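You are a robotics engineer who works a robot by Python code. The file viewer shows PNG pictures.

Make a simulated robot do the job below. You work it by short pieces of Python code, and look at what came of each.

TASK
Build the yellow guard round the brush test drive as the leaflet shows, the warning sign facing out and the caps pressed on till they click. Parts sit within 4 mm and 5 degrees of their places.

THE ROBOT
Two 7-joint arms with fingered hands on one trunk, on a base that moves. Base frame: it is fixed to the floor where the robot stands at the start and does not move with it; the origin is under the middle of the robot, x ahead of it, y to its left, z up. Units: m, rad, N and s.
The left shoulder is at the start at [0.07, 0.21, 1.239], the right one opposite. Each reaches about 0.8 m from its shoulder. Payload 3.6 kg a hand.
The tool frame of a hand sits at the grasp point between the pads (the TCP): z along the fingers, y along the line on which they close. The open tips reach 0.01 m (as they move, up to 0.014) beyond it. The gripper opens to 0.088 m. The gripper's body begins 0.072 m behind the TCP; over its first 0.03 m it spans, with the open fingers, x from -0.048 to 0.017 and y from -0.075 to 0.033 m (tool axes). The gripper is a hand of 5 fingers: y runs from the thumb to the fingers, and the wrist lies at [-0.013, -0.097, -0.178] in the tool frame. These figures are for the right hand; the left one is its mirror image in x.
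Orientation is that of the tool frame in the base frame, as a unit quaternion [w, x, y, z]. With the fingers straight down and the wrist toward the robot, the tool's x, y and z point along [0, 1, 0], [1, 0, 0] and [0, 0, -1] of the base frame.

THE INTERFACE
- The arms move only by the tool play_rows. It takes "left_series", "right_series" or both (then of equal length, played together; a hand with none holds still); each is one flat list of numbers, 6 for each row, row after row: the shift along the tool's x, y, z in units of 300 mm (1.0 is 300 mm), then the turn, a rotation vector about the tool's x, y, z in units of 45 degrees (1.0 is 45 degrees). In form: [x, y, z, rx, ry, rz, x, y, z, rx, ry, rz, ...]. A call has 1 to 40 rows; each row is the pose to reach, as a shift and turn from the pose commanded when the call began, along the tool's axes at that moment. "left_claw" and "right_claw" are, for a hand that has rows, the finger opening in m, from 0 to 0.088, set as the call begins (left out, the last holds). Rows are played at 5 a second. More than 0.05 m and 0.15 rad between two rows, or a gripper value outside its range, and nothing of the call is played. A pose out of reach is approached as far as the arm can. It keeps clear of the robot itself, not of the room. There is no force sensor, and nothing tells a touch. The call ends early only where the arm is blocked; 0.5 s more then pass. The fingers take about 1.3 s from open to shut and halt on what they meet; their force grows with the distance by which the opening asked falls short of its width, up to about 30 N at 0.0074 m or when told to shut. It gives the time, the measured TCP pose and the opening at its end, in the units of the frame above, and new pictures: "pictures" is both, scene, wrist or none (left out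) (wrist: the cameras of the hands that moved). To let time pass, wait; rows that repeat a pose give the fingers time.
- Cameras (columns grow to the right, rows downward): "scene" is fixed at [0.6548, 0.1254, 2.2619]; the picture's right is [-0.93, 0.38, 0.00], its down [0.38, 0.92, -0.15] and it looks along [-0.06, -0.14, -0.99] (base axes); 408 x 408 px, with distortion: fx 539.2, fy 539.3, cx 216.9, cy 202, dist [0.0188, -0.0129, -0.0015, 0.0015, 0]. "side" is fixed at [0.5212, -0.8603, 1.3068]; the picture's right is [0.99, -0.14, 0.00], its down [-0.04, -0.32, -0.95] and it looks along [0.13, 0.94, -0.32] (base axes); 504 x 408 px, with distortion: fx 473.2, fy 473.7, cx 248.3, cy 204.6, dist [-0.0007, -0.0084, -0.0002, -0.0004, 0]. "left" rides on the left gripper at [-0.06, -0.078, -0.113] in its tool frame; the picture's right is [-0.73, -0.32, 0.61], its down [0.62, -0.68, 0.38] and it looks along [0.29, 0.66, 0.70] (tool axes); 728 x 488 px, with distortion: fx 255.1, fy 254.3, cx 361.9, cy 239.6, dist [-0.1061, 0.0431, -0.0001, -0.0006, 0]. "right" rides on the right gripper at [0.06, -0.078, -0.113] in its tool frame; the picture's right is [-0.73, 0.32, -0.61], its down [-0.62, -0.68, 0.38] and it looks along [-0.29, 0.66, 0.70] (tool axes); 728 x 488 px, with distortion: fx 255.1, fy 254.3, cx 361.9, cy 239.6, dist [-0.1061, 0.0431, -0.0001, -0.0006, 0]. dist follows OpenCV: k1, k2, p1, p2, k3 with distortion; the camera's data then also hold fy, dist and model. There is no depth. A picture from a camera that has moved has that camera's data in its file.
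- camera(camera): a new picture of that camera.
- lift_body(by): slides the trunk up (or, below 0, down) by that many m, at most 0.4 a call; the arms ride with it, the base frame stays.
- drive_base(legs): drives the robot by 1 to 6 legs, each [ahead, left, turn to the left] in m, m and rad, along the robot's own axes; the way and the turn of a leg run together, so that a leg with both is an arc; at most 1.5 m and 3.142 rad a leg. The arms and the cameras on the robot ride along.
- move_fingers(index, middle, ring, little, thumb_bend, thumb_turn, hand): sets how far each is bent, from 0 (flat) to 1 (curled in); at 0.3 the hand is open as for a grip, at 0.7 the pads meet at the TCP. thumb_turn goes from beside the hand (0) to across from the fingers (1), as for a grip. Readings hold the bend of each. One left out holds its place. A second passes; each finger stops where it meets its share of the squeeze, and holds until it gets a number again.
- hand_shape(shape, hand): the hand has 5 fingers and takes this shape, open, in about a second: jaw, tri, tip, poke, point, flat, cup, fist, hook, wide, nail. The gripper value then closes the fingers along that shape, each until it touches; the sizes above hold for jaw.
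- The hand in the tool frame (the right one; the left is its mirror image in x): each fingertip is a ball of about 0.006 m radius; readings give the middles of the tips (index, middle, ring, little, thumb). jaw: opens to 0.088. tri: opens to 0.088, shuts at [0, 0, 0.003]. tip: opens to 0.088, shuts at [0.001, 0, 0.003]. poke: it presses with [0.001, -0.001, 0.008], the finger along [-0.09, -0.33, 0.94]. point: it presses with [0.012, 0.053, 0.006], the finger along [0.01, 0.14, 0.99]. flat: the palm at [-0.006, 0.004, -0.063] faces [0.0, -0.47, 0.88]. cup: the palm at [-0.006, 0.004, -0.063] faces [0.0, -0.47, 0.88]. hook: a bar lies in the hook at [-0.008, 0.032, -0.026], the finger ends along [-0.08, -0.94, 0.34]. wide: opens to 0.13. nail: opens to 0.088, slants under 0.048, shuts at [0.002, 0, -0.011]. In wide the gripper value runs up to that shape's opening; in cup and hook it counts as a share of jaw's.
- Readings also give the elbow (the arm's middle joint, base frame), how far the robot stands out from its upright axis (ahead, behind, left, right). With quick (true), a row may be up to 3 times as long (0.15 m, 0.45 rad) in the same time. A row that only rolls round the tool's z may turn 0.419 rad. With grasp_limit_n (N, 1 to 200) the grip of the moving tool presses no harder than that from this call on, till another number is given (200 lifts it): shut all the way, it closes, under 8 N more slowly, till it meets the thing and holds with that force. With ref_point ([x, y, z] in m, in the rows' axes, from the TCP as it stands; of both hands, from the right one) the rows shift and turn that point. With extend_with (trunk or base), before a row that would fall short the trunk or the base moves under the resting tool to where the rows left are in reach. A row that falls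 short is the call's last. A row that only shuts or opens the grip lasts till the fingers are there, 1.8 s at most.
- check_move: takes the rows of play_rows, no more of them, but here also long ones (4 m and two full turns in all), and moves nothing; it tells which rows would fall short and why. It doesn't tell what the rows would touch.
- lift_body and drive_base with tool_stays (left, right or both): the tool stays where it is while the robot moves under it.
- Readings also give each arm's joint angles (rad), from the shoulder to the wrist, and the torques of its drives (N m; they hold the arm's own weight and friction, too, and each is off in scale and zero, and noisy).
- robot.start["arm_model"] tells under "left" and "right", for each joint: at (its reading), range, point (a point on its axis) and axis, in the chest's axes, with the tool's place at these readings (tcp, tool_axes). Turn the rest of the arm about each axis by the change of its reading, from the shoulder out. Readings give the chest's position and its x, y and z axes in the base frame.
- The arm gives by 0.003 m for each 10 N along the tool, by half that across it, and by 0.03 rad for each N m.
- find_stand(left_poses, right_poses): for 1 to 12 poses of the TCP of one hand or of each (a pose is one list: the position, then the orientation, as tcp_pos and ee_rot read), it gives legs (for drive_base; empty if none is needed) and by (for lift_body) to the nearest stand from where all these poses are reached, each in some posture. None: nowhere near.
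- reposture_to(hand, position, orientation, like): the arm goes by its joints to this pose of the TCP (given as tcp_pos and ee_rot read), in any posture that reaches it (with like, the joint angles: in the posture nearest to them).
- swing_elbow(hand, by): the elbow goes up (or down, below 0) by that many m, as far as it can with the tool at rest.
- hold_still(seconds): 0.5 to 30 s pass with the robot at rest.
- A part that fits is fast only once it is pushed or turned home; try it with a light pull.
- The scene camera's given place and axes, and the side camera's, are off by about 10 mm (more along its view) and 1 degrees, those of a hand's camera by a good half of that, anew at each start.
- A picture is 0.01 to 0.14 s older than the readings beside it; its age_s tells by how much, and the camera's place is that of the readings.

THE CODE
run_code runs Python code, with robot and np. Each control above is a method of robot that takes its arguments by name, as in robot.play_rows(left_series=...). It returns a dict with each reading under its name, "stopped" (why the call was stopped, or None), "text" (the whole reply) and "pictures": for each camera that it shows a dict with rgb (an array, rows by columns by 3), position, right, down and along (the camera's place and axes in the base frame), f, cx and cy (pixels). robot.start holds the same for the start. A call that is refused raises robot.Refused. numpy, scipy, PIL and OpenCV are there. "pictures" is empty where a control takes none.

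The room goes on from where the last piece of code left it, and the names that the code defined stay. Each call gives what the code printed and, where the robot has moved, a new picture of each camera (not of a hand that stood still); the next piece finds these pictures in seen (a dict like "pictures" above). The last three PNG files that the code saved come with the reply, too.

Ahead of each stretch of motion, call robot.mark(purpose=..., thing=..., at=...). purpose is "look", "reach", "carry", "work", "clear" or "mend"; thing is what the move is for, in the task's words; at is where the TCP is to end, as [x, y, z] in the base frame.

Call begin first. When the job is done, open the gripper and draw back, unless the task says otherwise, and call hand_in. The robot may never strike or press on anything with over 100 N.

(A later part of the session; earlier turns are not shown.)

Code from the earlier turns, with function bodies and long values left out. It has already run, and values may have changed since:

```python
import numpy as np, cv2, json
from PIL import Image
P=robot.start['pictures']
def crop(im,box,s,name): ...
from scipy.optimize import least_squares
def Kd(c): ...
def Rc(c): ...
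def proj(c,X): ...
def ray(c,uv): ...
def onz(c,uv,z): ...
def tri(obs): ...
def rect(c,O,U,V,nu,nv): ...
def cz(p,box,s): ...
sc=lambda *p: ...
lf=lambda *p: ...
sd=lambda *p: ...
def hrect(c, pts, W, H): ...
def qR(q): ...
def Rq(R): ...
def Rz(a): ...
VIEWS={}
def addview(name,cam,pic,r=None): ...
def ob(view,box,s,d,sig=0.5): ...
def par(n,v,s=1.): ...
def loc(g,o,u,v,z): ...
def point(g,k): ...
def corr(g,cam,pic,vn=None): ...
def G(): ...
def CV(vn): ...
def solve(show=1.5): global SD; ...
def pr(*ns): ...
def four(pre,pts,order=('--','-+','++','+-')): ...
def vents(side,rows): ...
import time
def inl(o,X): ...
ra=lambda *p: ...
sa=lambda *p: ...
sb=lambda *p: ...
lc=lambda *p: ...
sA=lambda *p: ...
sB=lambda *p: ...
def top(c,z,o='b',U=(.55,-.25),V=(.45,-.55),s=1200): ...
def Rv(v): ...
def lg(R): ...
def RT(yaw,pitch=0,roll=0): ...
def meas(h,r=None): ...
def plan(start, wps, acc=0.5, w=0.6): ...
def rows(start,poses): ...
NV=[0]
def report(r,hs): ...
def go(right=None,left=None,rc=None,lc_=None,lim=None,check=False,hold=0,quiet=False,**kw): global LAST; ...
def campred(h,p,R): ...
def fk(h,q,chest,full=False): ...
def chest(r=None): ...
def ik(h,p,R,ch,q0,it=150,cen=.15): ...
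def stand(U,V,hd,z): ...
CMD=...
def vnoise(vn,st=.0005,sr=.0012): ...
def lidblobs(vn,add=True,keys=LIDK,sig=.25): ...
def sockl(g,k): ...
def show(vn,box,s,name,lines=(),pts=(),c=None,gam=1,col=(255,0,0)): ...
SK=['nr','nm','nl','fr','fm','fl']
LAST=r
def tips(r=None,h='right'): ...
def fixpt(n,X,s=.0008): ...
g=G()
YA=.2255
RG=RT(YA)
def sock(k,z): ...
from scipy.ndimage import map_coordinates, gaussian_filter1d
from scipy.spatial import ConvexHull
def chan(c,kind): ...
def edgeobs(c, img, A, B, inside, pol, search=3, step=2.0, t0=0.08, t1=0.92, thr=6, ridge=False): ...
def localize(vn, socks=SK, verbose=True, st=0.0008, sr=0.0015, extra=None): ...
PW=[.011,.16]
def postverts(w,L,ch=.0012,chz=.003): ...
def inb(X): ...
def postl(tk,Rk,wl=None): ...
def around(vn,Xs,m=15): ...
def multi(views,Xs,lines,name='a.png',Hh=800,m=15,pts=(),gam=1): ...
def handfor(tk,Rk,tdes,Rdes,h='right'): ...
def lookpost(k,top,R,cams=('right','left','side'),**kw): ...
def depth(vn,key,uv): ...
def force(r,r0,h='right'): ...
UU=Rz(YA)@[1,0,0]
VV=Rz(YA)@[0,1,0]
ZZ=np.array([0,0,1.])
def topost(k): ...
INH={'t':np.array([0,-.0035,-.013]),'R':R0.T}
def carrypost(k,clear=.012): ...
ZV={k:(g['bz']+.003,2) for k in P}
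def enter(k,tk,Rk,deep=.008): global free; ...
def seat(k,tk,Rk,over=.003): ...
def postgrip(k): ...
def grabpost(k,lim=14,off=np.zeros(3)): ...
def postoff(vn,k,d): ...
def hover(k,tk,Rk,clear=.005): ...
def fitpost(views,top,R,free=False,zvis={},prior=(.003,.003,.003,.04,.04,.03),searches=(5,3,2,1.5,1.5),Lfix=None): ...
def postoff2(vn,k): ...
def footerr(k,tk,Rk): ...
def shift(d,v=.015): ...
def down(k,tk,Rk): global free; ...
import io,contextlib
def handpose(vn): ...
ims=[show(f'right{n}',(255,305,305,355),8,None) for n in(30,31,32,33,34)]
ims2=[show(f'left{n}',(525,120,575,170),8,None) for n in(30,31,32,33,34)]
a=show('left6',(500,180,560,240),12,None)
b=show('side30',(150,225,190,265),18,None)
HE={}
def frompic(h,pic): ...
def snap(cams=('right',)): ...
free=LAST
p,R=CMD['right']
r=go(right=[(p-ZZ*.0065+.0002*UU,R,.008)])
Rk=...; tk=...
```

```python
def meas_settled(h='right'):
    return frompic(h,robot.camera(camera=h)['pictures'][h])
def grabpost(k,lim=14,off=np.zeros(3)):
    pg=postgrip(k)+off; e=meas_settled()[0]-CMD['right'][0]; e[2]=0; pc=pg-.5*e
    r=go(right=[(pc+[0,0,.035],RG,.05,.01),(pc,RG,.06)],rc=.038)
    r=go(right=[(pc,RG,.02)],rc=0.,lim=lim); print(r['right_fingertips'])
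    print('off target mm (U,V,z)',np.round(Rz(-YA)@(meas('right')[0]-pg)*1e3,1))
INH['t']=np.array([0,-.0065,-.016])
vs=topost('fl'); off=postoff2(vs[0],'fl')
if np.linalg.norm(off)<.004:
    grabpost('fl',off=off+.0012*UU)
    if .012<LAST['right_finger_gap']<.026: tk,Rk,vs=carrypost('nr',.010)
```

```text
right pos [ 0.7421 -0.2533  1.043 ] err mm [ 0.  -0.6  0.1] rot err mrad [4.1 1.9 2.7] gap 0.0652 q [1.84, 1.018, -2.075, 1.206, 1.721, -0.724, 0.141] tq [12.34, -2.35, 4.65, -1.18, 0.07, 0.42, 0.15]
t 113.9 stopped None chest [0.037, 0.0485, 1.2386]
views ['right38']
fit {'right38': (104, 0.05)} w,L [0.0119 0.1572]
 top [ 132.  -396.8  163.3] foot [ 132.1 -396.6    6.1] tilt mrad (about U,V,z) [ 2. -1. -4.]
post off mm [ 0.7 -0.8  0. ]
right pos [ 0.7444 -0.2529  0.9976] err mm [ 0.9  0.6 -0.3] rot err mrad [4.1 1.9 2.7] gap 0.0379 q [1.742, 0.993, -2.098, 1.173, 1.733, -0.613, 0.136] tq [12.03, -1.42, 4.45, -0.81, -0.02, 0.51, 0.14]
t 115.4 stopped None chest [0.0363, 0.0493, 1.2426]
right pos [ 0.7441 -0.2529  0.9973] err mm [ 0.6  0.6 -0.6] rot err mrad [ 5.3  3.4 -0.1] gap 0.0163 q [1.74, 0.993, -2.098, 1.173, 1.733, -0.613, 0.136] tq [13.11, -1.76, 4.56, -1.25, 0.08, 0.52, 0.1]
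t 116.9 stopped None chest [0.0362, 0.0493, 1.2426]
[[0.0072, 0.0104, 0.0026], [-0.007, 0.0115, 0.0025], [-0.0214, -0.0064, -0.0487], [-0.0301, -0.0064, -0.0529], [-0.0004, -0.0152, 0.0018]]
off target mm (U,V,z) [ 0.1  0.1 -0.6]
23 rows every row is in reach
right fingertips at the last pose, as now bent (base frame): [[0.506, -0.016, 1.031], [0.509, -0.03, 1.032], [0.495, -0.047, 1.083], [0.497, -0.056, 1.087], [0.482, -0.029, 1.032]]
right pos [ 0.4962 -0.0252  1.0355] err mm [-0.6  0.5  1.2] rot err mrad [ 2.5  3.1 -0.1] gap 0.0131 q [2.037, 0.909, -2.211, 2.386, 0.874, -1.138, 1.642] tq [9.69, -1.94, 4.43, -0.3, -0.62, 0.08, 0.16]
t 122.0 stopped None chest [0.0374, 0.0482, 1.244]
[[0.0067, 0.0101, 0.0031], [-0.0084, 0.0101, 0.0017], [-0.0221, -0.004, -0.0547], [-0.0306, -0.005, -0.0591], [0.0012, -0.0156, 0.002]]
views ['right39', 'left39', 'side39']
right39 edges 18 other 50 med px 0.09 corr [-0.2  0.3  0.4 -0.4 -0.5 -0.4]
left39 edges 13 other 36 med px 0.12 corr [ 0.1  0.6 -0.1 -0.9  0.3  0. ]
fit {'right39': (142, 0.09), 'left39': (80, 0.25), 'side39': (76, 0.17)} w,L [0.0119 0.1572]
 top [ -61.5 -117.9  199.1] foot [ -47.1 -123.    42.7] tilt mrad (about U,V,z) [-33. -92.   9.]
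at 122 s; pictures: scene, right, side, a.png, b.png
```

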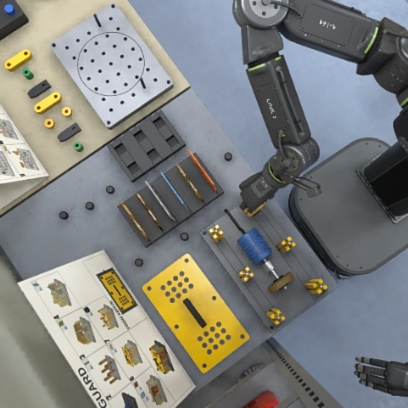

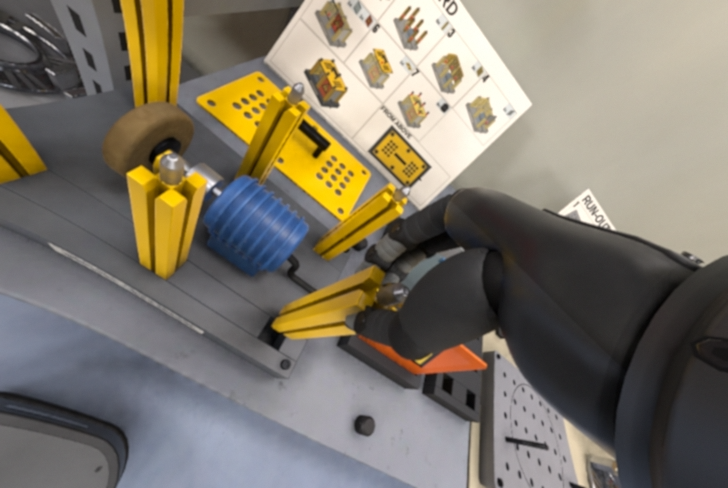

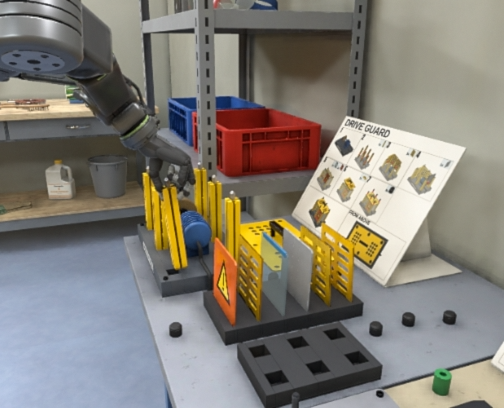

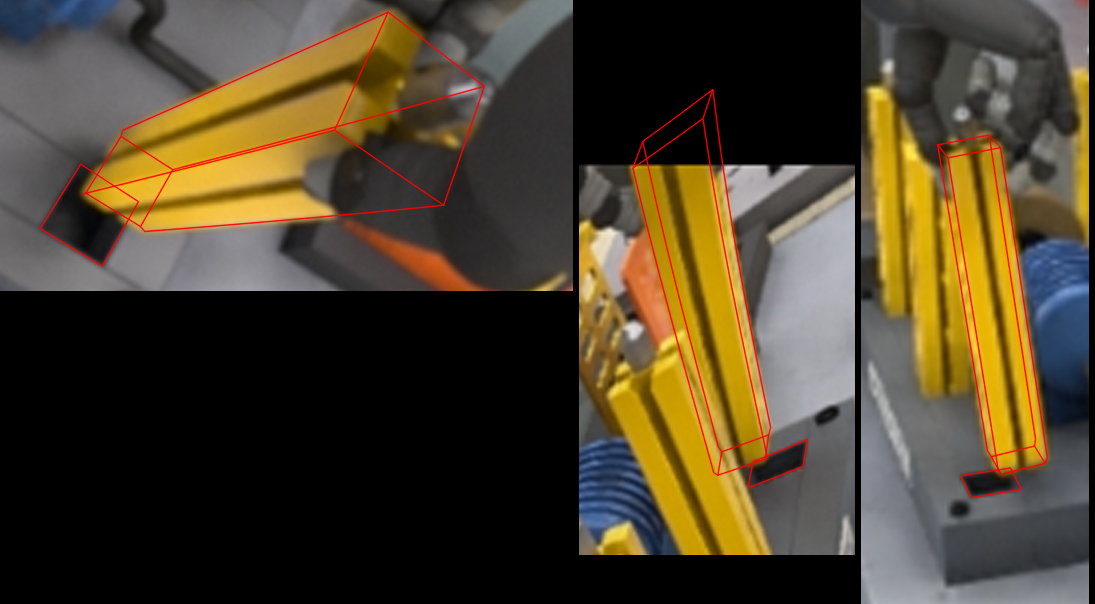

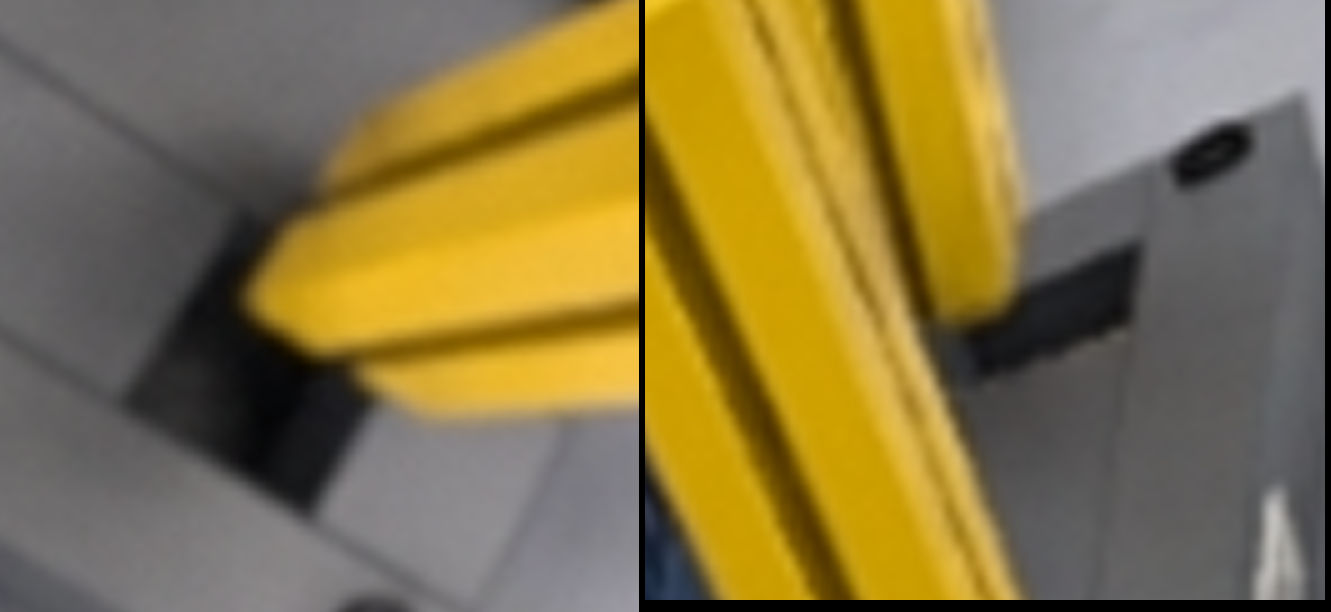

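```python
tk,Rk,vs=hover('nr',tk,Rk,.004)
```

```text
right pos [ 0.497  -0.0264  1.0254] err mm [-0.1  0.9 -1.8] rot err mrad [ 0.3 -1.3 -1. ] gap 0.0122 q [2.023, 0.927, -2.185, 2.33, 1.004, -1.096, 1.552] tq [9.8, -1.44, 4.52, -0.26, -0.51, 0.19, 0.09]
t 123.6 stopped None chest [0.0366, 0.05, 1.2395]
views ['right40', 'left40', 'side40']
right40 edges 5 other 46 med px 0.06 corr [-0.4 -0.4 -0.1  1.  -1.7 -0.5]
left40 edges 3 other 38 med px 0.13 corr [ 0.3  0.6  0.2 -1.1  0.2  0.2]
fit {'right40': (140, 0.07), 'left40': (83, 0.42), 'side40': (75, 0.24)} w,L [0.012  0.1572]
 top [ -60.9 -121.3  190.9] foot [ -60.8 -123.    33.7] tilt mrad (about U,V,z) [-11.  -0.  19.]
at 124 s; pictures: scene, right, side, a.png, b.png
```

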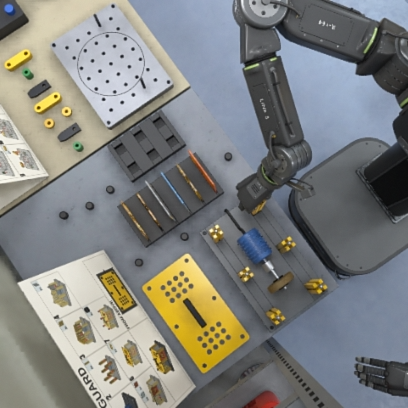

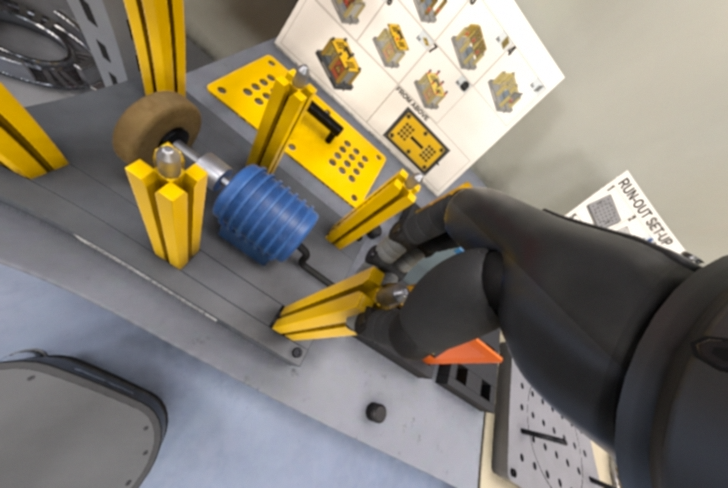

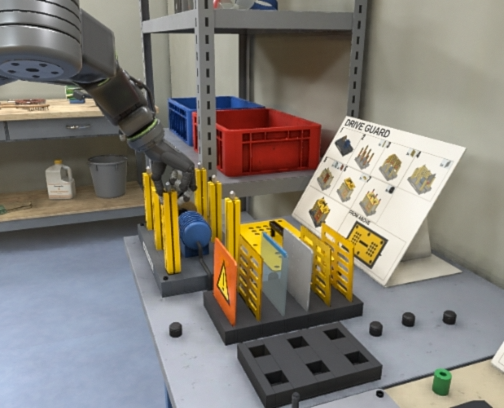

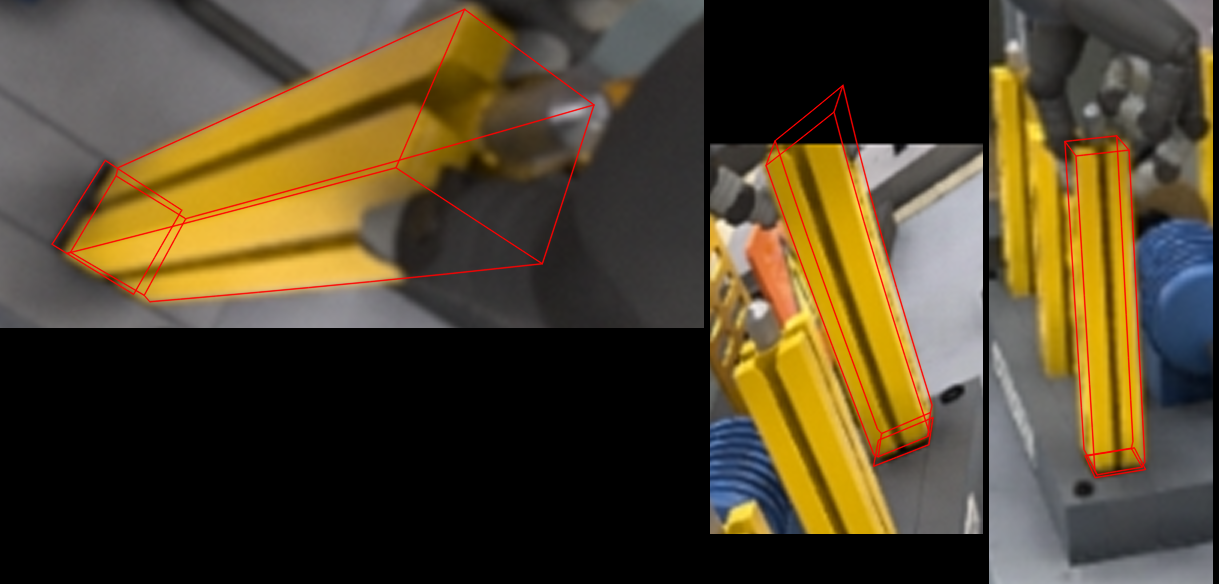

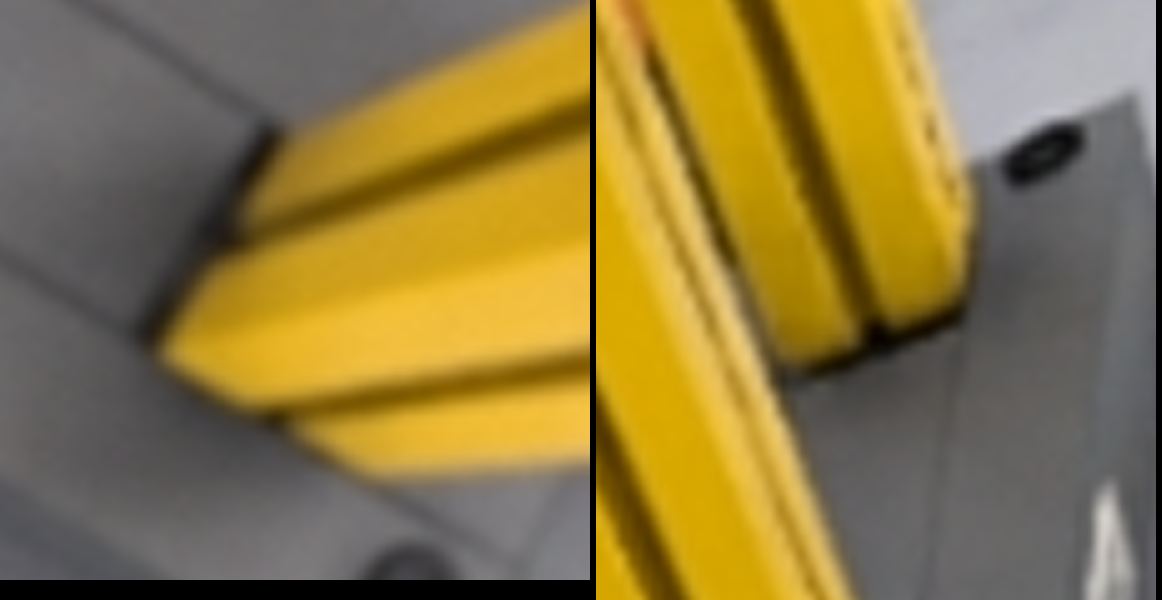

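```python
shift(.0025*VV+.0009*UU+.0003*ZZ)
tk,Rk,vs=lookpost('nr',sock('nr',g['bz']+.0025+PW[1]),Rk)
e=footerr('nr',tk,Rk)
if np.linalg.norm(e[:2])<.0009:
    free=LAST; p,R=CMD['right']
    r=go(right=[(p-ZZ*(e[2]+.0045),R,.008)]); print('force',force(r,free))
    tk,Rk,vs=lookpost('nr',sock('nr',g['bz']-.0045+PW[1]),Rz(YA),zvis=ZV)
    if inb(tk)[2]<186 and force(LAST,free)[2]>-4: tk,Rk,vs=seat('nr',tk,Rk,over=.004)
```

```text
right pos [ 0.497  -0.0244  1.0266] err mm [-0.4  0.3 -0.9] rot err mrad [ 0.3 -1.3 -1. ] gap 0.0122 q [2.019, 0.918, -2.182, 2.33, 1.004, -1.1, 1.559] tq [9.91, -1.92, 4.73, -0.07, -0.54, 0.05, 0.14]
t 124.3 stopped None chest [0.0366, 0.0501, 1.2395]
views ['right41', 'left41', 'side41']
right41 edges 0 other 46 med px 0.06 corr [-0.5  0.5  0.6 -1.  -0.4 -1.1]
left41 edges 3 other 38 med px 0.14 corr [ 0.2  0.6  0.1 -1.   0.2  0.3]
fit {'right41': (140, 0.08), 'left41': (84, 0.31), 'side41': (81, 0.22)} w,L [0.012  0.1572]
 top [ -60.5 -118.7  190.9] foot [ -60.3 -120.6   33.7] tilt mrad (about U,V,z) [-12.  -1.  27.]
right pos [ 0.4966 -0.0239  1.0198] err mm [-0.8  0.8 -1. ] rot err mrad [ 0.3 -1.3 -1. ] gap 0.0129 q [2.002, 0.916, -2.185, 2.327, 0.981, -1.096, 1.569] tq [9.89, -1.97, 4.61, 0.04, -0.49, 0.09, 0.15]
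t 125.6 stopped None chest [0.0366, 0.05, 1.2395]
force [-0.2  0.2 -0.2]
views ['right42', 'left42', 'side42']
right42 edges 0 other 48 med px 0.07 corr [-0.9 -0.4  0.1  0.5 -0.7 -1.4]
left42 edges 3 other 38 med px 0.14 corr [ 0.3  0.6  0.2 -1.1  0.2  0.2]
fit {'right42': (140, 0.07), 'left42': (83, 0.33), 'side42': (75, 0.25)} w,L [0.0119 0.1572]
 top [ -60.5 -118.5  186.1] foot [ -59.9 -120.4   28.9] tilt mrad (about U,V,z) [-12.  -4.  24.]
at 126 s; pictures: scene, right, side, a.png, b.png
```

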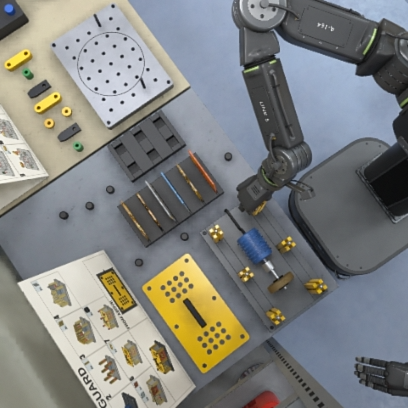

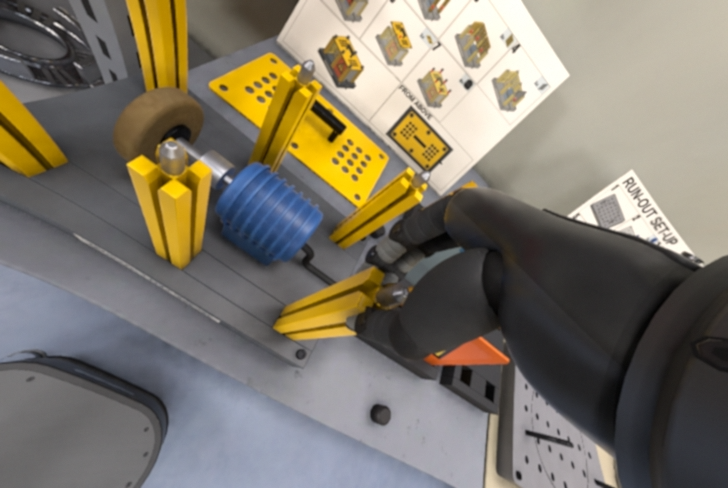

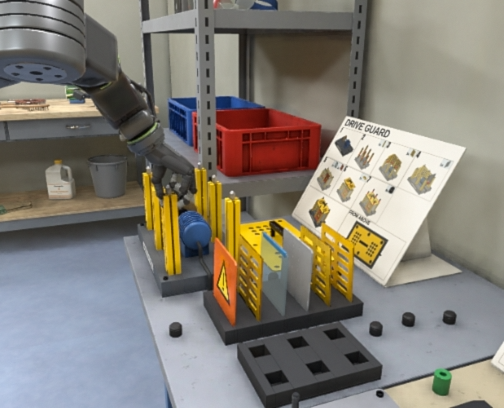

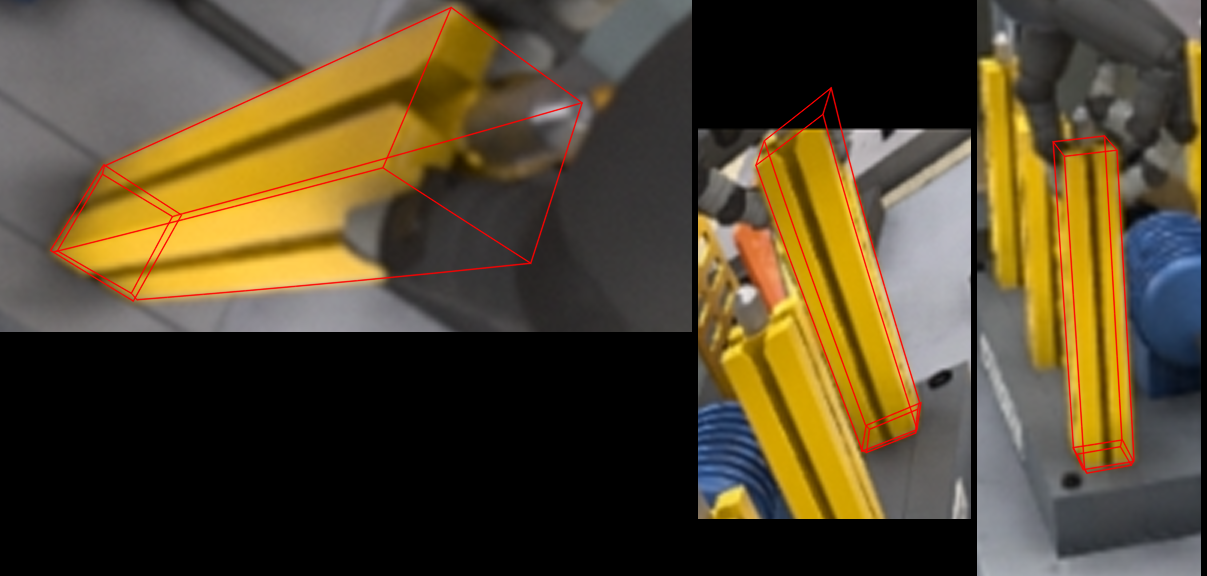

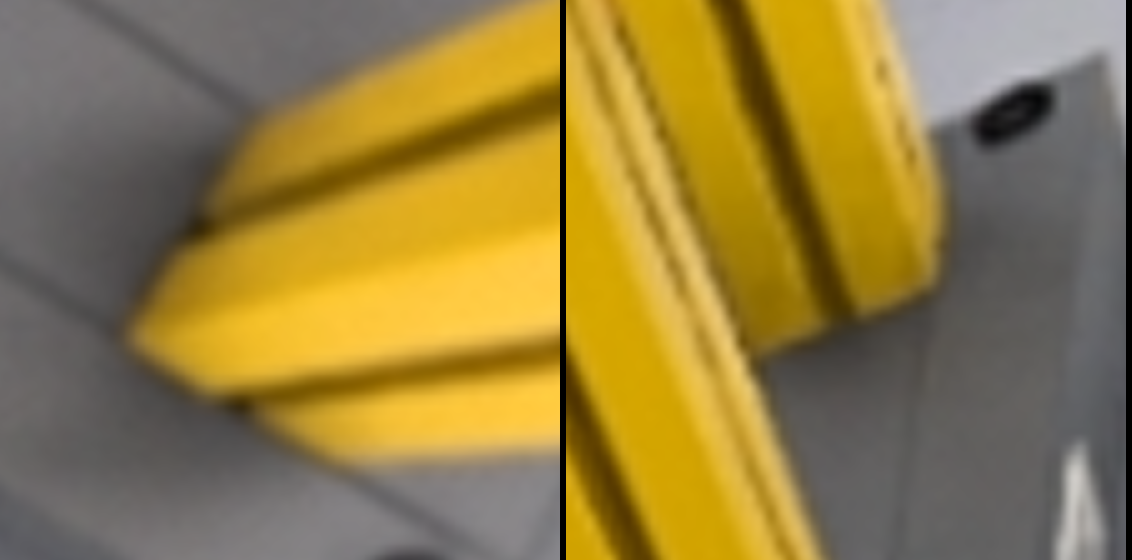

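```python
tk,Rk,vs=seat('nr',tk-ZZ*.0012,Rk,over=.003)
```

```text
right pos [ 0.4976 -0.0257  0.9962] err mm [-0.4 -0.   0.3] rot err mrad [ 0.3 -1.3 -1. ] gap 0.0134 q [1.932, 0.908, -2.201, 2.311, 0.897, -1.079, 1.602] tq [8.83, -1.81, 3.68, 0.01, -0.24, 0.16, 0.09]
t 127.3 stopped None chest [0.0354, 0.0506, 1.2407]
force [-0.1  0.5 -3.4]
right pos [ 0.4982 -0.0259  0.9981] err mm [ 0.2 -0.2 -0.3] rot err mrad [ 0.3 -1.3 -1. ] gap 0.064 q [1.934, 0.909, -2.197, 2.311, 0.901, -1.08, 1.6] tq [10.41, -1.78, 4.4, -0.06, -0.26, 0.08, 0.09]
t 129.7 stopped None chest [0.0359, 0.0507, 1.2406]
force [-1.1 -0.3  0.4] [0.0004, -0.0401, 0.0033]
views ['right43', 'left43', 'side43']
right43 edges 0 other 46 med px 0.06 corr [-1.  -0.1  0.5 -0.2 -1.1 -0.6]
left43 edges 3 other 36 med px 0.11 corr [ 0.2  0.6  0.1 -1.   0.3  0.4]
fit {'right43': (114, 0.09), 'left43': (62, 0.44), 'side43': (63, 0.26)} w,L [0.0119 0.1572]
 top [ -59.8 -120.7  158.6] foot [ -59.9 -120.8    1.4] tilt mrad (about U,V,z) [-1.  0.  4.]
at 130 s; pictures: scene, right, side, a.png, b.png
```

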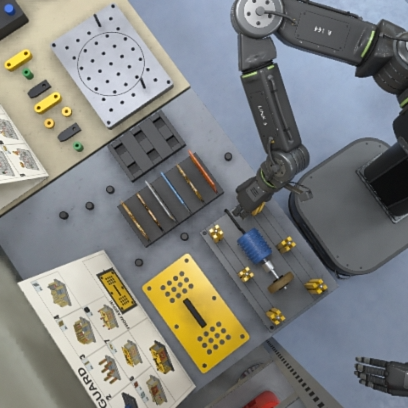

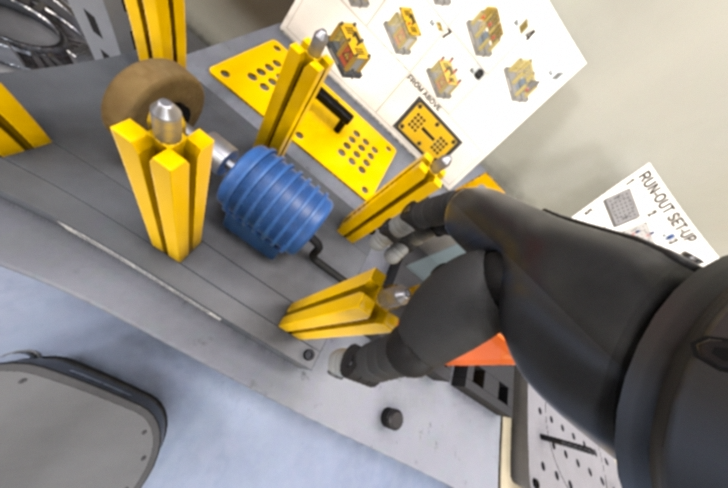

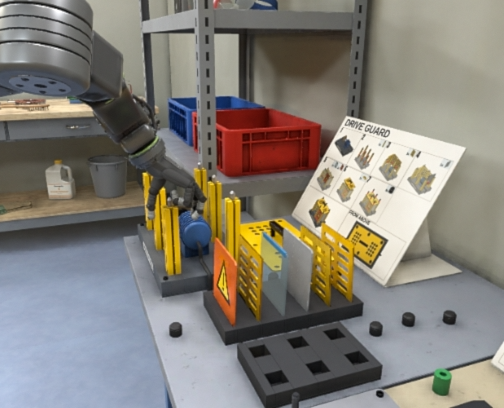

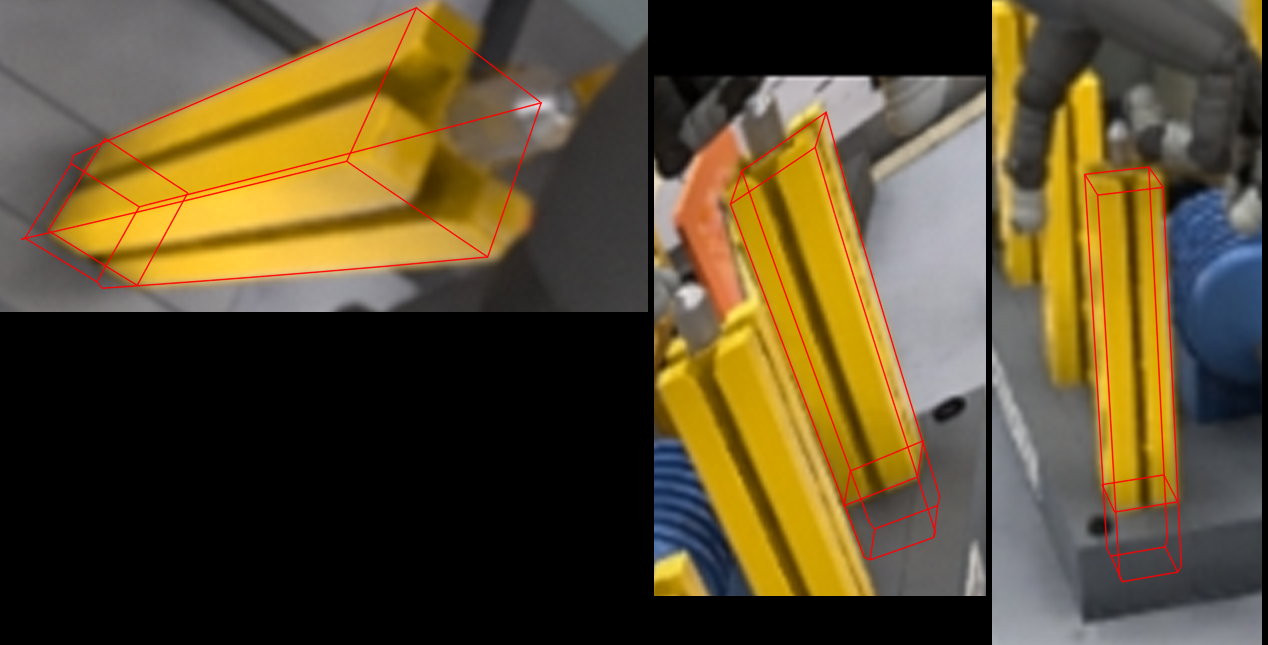

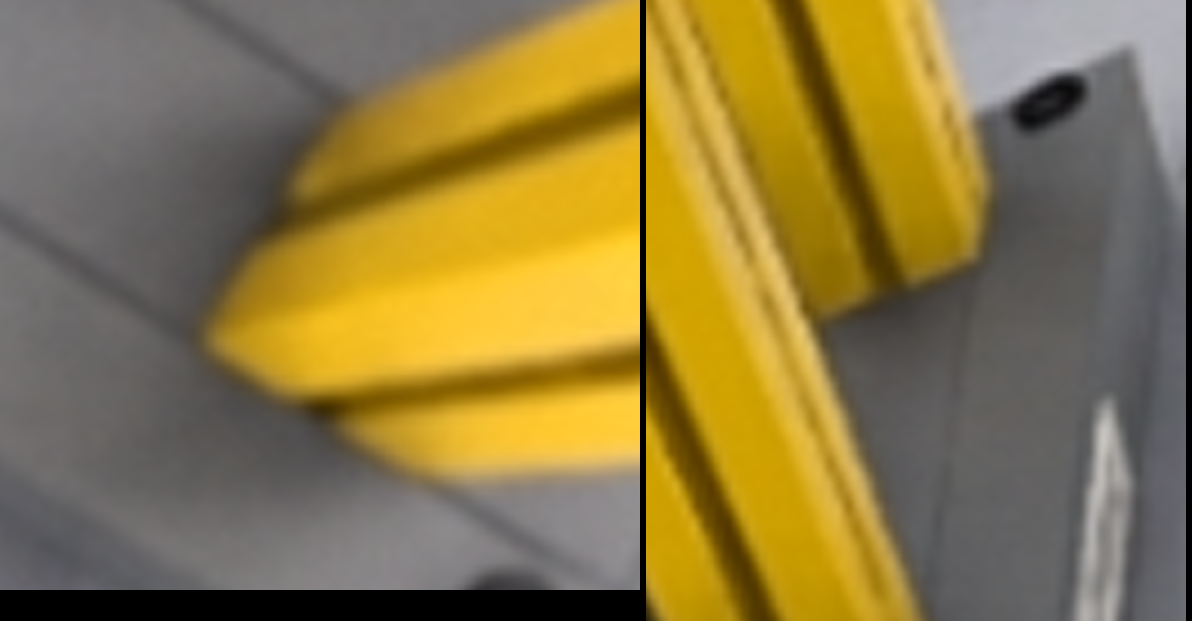

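```python
PH=g['tz']+.1633
def allposts(): 
    L=[]
    for k in SK:
        W=postverts(*PW)@Rz(YA).T+sock(k,PH); L+=[W[[0,1,2,3,0]],[sock(k,PH),sock(k,PH+.018)]]
    return L
a=show('right43',(90,10,470,360),3,None,lines=allposts()); b=show('side43',(135,150,252,290),7,None,lines=allposts())
Image.fromarray(np.hstack([a[:980],b])).save('a.png')
a=show('right12',(120,305,240,405),7,None); b=show('right43',(100,85,220,185),7,None); Image.fromarray(np.hstack([a,b])).save('b.png')
show('right23',(30,50,370,340),4,'c.png')
```

```text
at 130 s; pictures: a.png, b.png, c.png
```

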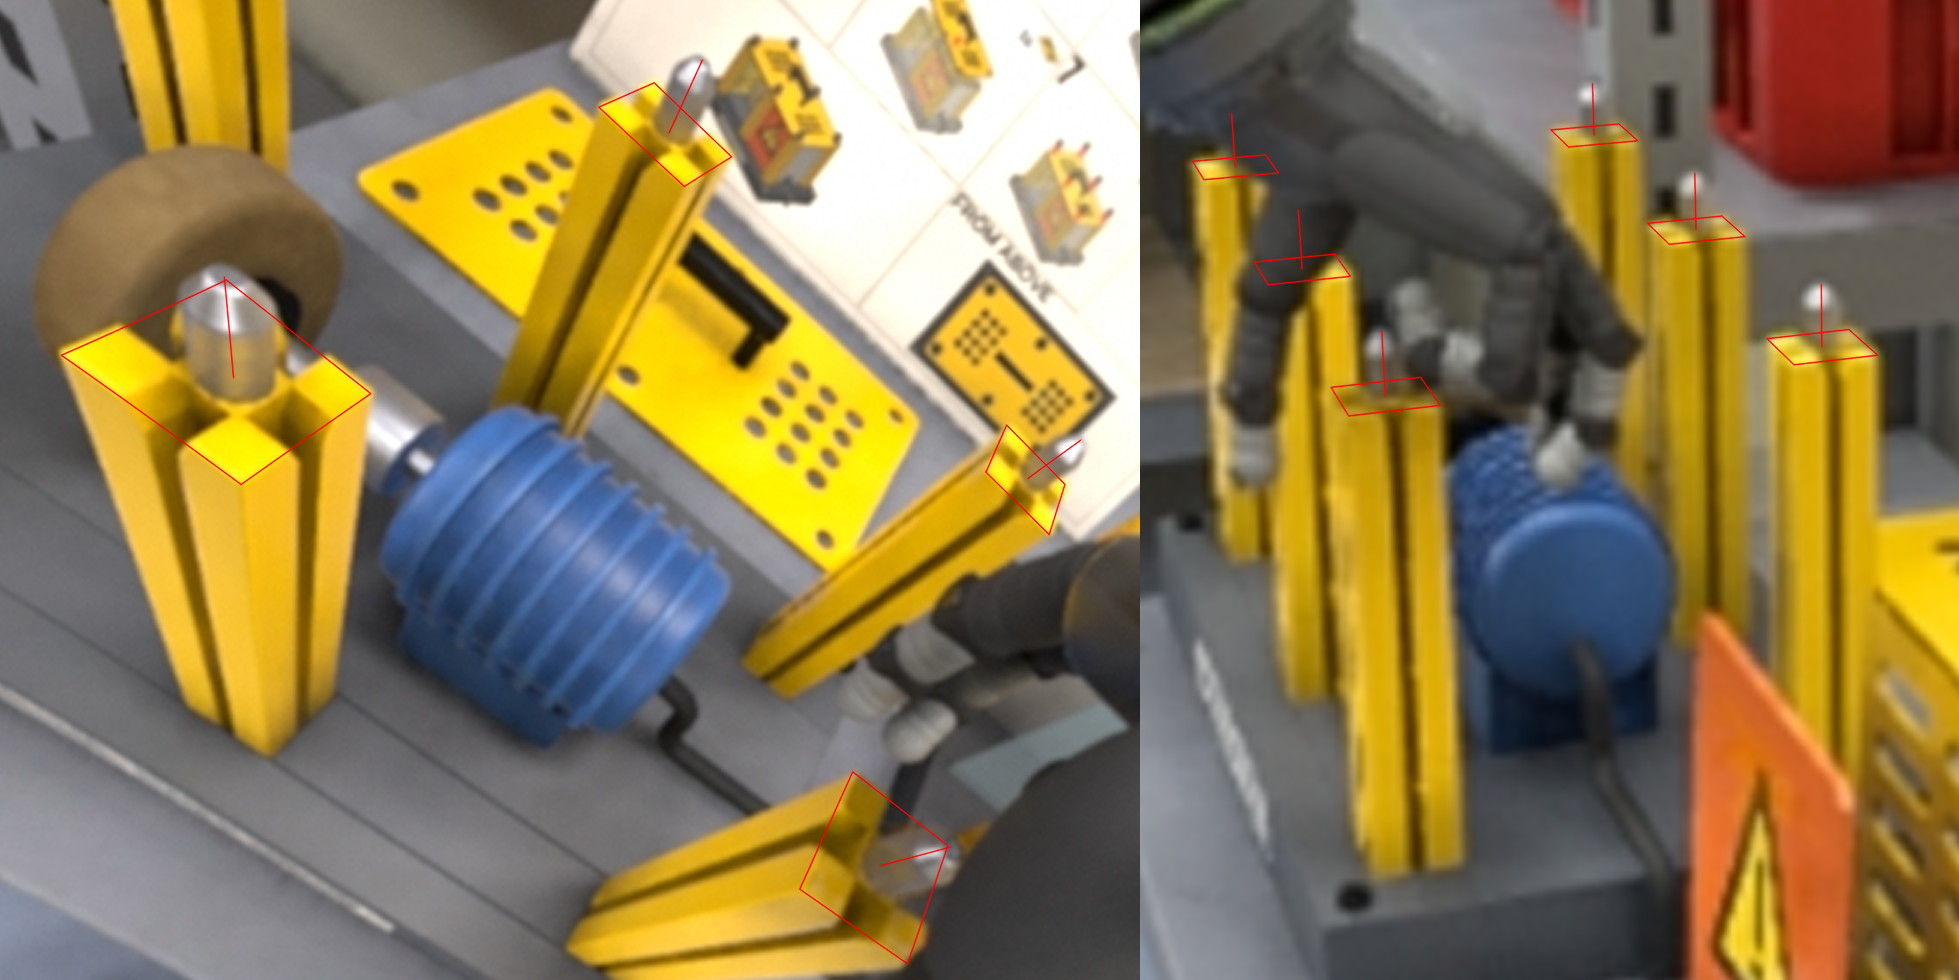

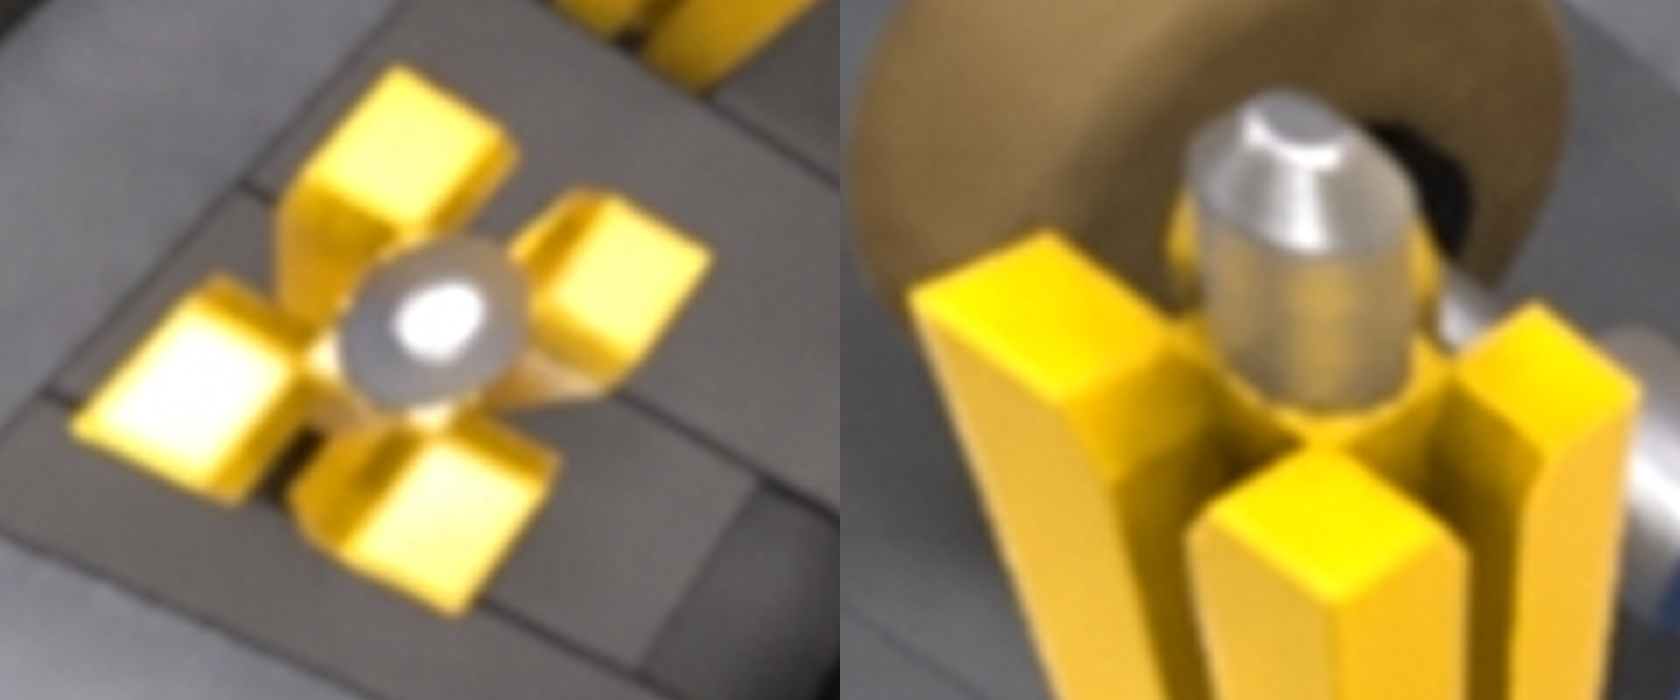

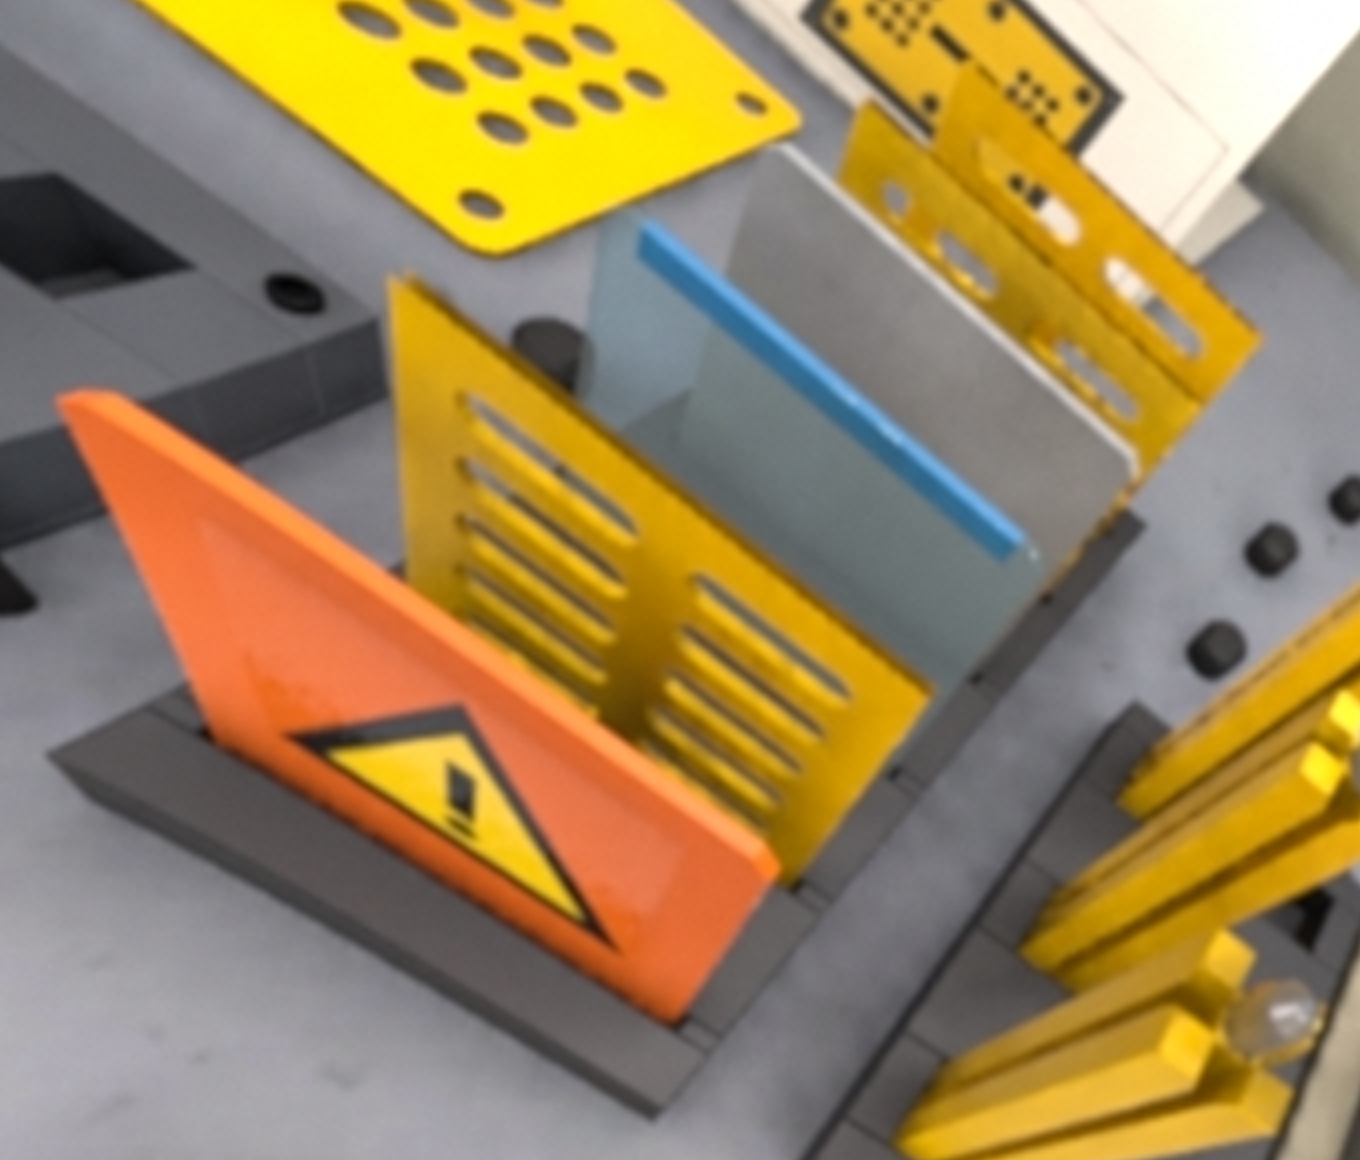

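```python
PD=[.108,.129,.0035]  # width, height, thickness
def panverts(W,H,T,ch=.003):
    o=[(-W/2+ch,0),(W/2-ch,0),(W/2,-ch),(W/2,-H+ch),(W/2-ch,-H),(-W/2+ch,-H),(-W/2,-H+ch),(-W/2,-ch)]
    return np.array([[s*T/2,v,z] for s in(-1,1) for v,z in o])   # local: x across, y along, z up; origin top middle
def panl(t,R,d=None):
    W=panverts(*(PD if d is None else d))@R.T+t; return [W[list(range(8))+[0]],W[list(range(8,16))+[8]]]
def fitpan(views,top,R,kind='y',zvis={},prior=(.003,.003,.003,.04,.04,.04),searches=(5,3,2,1.5,1.5),dsig=(1e-5,1e-5,1e-5),usetop=True,thr=None,quiet=False,manual=()):
    x=np.r_[np.zeros(6),PD]; top0=np.array(top,float); R0_=R.copy(); I=np.eye(16); CC={vn:CV(vn) for vn in views}
    IM={vn:chan(CC[vn],kind) for vn in views}
    for se in searches:
        Rk=Rv(x[3:6])@R0_; tk=top0+x[:3]; D=[]
        for vn in views:
            c=CC[vn]; Y=IM[vn]; W=panverts(*x[6:])@Rk.T+tk; cam=VIEWS[vn]['cam']; sv=se*(1 if cam in('left','right') else .6)
            und=(W-c['position'])@Rc(c); hv=ConvexHull(und[:,:2]/und[:,2:]).vertices; z0,z1=zvis.get(cam,(0,2))
            yv=lambda u:map_coordinates(Y,[[u[1]],[u[0]]],order=1)[0]
            for i,j in zip(hv,np.roll(hv,-1)):
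                if np.linalg.norm(W[i]-W[j])<.02: continue
                istop=(i%8 in(0,1) and j%8 in(0,1))
                if istop and not usetop: continue
                if kind in'yo': oo=edgeobs(c,Y,W[i],W[j],W.mean(0),1,sv,step=3,t0=.04,t1=.96,thr=thr or 10)
                else:
                    oo={}
                    for p_ in(1,-1):
                        for o in edgeobs(c,Y,W[i],W[j],W.mean(0),p_,sv,step=3,t0=.04,t1=.96,thr=thr or 3):
                            if o[0] not in oo or o[3]>oo[o[0]][3]: oo[o[0]]=o
                    oo=oo.values()
                for t,uv,n,s in oo:
                    if istop and .3<t<.7 and usetop=='ends': continue
                    if z0<(W[i]+t*(W[j]-W[i]))[2]<z1 and (kind not in'yo' or (yv(uv+2.5*n)<45 and yv(uv-1.5*n)>45)): D.append((vn,I[i]*(1-t)+I[j]*t,uv,n,.5))
        D+=list(manual)
        DD={vn:[np.array([d[k] for d in D if d[0]==vn]) for k in(1,2,3,4)] for vn in views}
        def res(x,raw=False):
            W=panverts(*x[6:])@(Rv(x[3:6])@R0_).T+top0+x[:3]; o={}
            for vn,(M,U,N,S) in DD.items():
                if len(M): o[vn]=((proj(CC[vn],M@W)-U)*N).sum(1)/(1 if raw else S)
            if raw: return o
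            e=np.concatenate(list(o.values())); k=max(1.5,se*.8)
            return np.r_[e/(1+(e/k)**2)**.4,x[:6]/prior,(x[6:]-PD)/np.array(dsig)]
        s=least_squares(res,x,x_scale=[1e-3]*3+[1e-2]*3+[1e-3]*3); x=s.x
    Rk=Rv(x[3:6])@R0_; tk=top0+x[:3]
    if not quiet:
        print('fit',{vn:(len(e),round(float(np.median(np.abs(e))),2)) for vn,e in res(x,True).items()},'W,H,T',x[6:]*1e3)
        Rn=Rz(YA+np.round(lg(Rk@Rz(-YA))[2]/(np.pi/2))*np.pi/2)
        print(' top',inb(tk),'bottom',inb(tk+Rk@[0,0,-x[7]]),'corners',inb(tk+Rk@[0,x[6]/2,-x[7]]),inb(tk+Rk@[0,-x[6]/2,-x[7]]),'tilt mrad (U,V,z)',np.round(Rz(-YA)@lg(Rk@Rn.T)*1e3))
    return tk,Rk,x[6:]
for vn in['right12','right17','right23','right28','right38']:
    for i in range(3): par(f'{vn}_t{i}',0,.0006); par(f'{vn}_r{i}',0,.0012)
PAN={}; ZR={k:(g['rz']+.003,2) for k in P}
for n,u,lean,kind in [('sign',-.102,.03,'o'),('m1',-.059,.03,'y'),('win',-.0165,.03,'l'),('grey',.0266,.04,'l'),('m2',.060,-.025,'y'),('m3',.103,-.02,'y')]:
    print(n); vv=['right0','right2','right3','right12','right23','right28','right38','side43','left0']
    PAN[n]=fitpan(vv,loc(g,'r',u,0,g['tz']+.134),Rz(YA)@Rv([0,lean,0]),kind,zvis=ZR,searches=(3,2,1.5,1.5),dsig=(.002,1e-5,.001),prior=(.002,.001,.002,.005,.02,.01))
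L=sum([panl(*PAN[n]) for n in PAN],[])
show('right3',(0,50,300,310),5,'a.png',lines=L); show('side43',(200,210,375,350),8,'b.png',lines=L); show('right38',(0,0,300,400),3,'c.png',lines=L)
```

```text
sign
fit {'right0': (30, 0.08), 'right2': (46, 0.57), 'right3': (41, 0.1), 'right12': (20, 0.19), 'right23': (8, 1.18), 'right28': (21, 0.13), 'side43': (26, 0.14), 'left0': (10, 0.06)} W,H,T [108.3074 129.       2.9767]
 top [  -3.2 -270.2  135.3] bottom [  -7.5 -269.6    6.3] corners [  -7.5 -215.4    6.6] [  -7.6 -323.7    6.1] tilt mrad (U,V,z) [ 5. 33. -1.]
m1
fit {'right0': (41, 0.77), 'right2': (45, 0.14), 'right3': (75, 0.17), 'right12': (27, 0.24), 'right23': (55, 0.43), 'right28': (66, 0.15), 'right38': (9, 0.15), 'side43': (10, 0.56), 'left0': (25, 0.17)} W,H,T [106.8439 129.       3.3074]
 top [  40.2 -269.8  129.5] bottom [  35.4 -269.4    0.6] corners [  35.4 -216.     0.8] [  35.4 -322.8    0.4] tilt mrad (U,V,z) [ 3. 37.  0.]
win
fit {'right0': (44, 0.86), 'right2': (42, 0.48), 'right3': (67, 0.22), 'right12': (58, 0.2), 'right23': (60, 0.81), 'right28': (48, 1.01), 'right38': (38, 0.15), 'side43': (19, 0.34), 'left0': (79, 0.11)} W,H,T [107.7519 129.       3.4574]
 top [  83.8 -270.   131.8] bottom [  78.3 -270.     2.9] corners [  78.2 -216.1    2.9] [  78.4 -323.9    2.9] tilt mrad (U,V,z) [ 0. 43.  1.]
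grey
fit {'right0': (46, 0.37), 'right2': (36, 0.36), 'right3': (66, 0.13), 'right12': (85, 0.2), 'right23': (47, 1.0), 'right28': (66, 0.92), 'right38': (71, 0.25), 'side43': (38, 0.32), 'left0': (76, 0.24)} W,H,T [108.6639 129.       2.6543]
 top [ 127.2 -270.1  133. ] bottom [ 121.2 -270.5    4.1] corners [ 121.4 -216.2    4. ] [ 121.1 -324.8    4.3] tilt mrad (U,V,z) [-3. 47. -3.]
m2
fit {'right0': (8, 0.24), 'right2': (15, 1.03), 'right3': (33, 0.55), 'right12': (17, 0.21), 'right23': (9, 0.31), 'right28': (15, 0.65), 'right38': (46, 0.29), 'side43': (13, 0.09), 'left0': (34, 0.17)} W,H,T [107.9187 129.       1.6357]
 top [ 160.2 -269.9  132.3] bottom [ 164.6 -270.6    3.4] corners [ 165.1 -216.7    3.1] [ 164.2 -324.6    3.7] tilt mrad (U,V,z) [ -6. -35.  -8.]
m3
fit {'right0': (28, 0.29), 'right2': (34, 0.15), 'right3': (36, 0.42), 'right12': (46, 0.24), 'right23': (39, 0.68), 'right28': (45, 0.54), 'right38': (69, 0.32), 'side43': (24, 0.34), 'left0': (46, 0.14)} W,H,T [106.6073 129.       3.388 ]
 top [ 204.  -270.2  130.4] bottom [ 206.1 -270.7    1.4] corners [ 206.4 -217.4    1.2] [ 205.7 -324.     1.6] tilt mrad (U,V,z) [ -4. -16.  -7.]
at 130 s; pictures: a.png, b.png, c.png
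```

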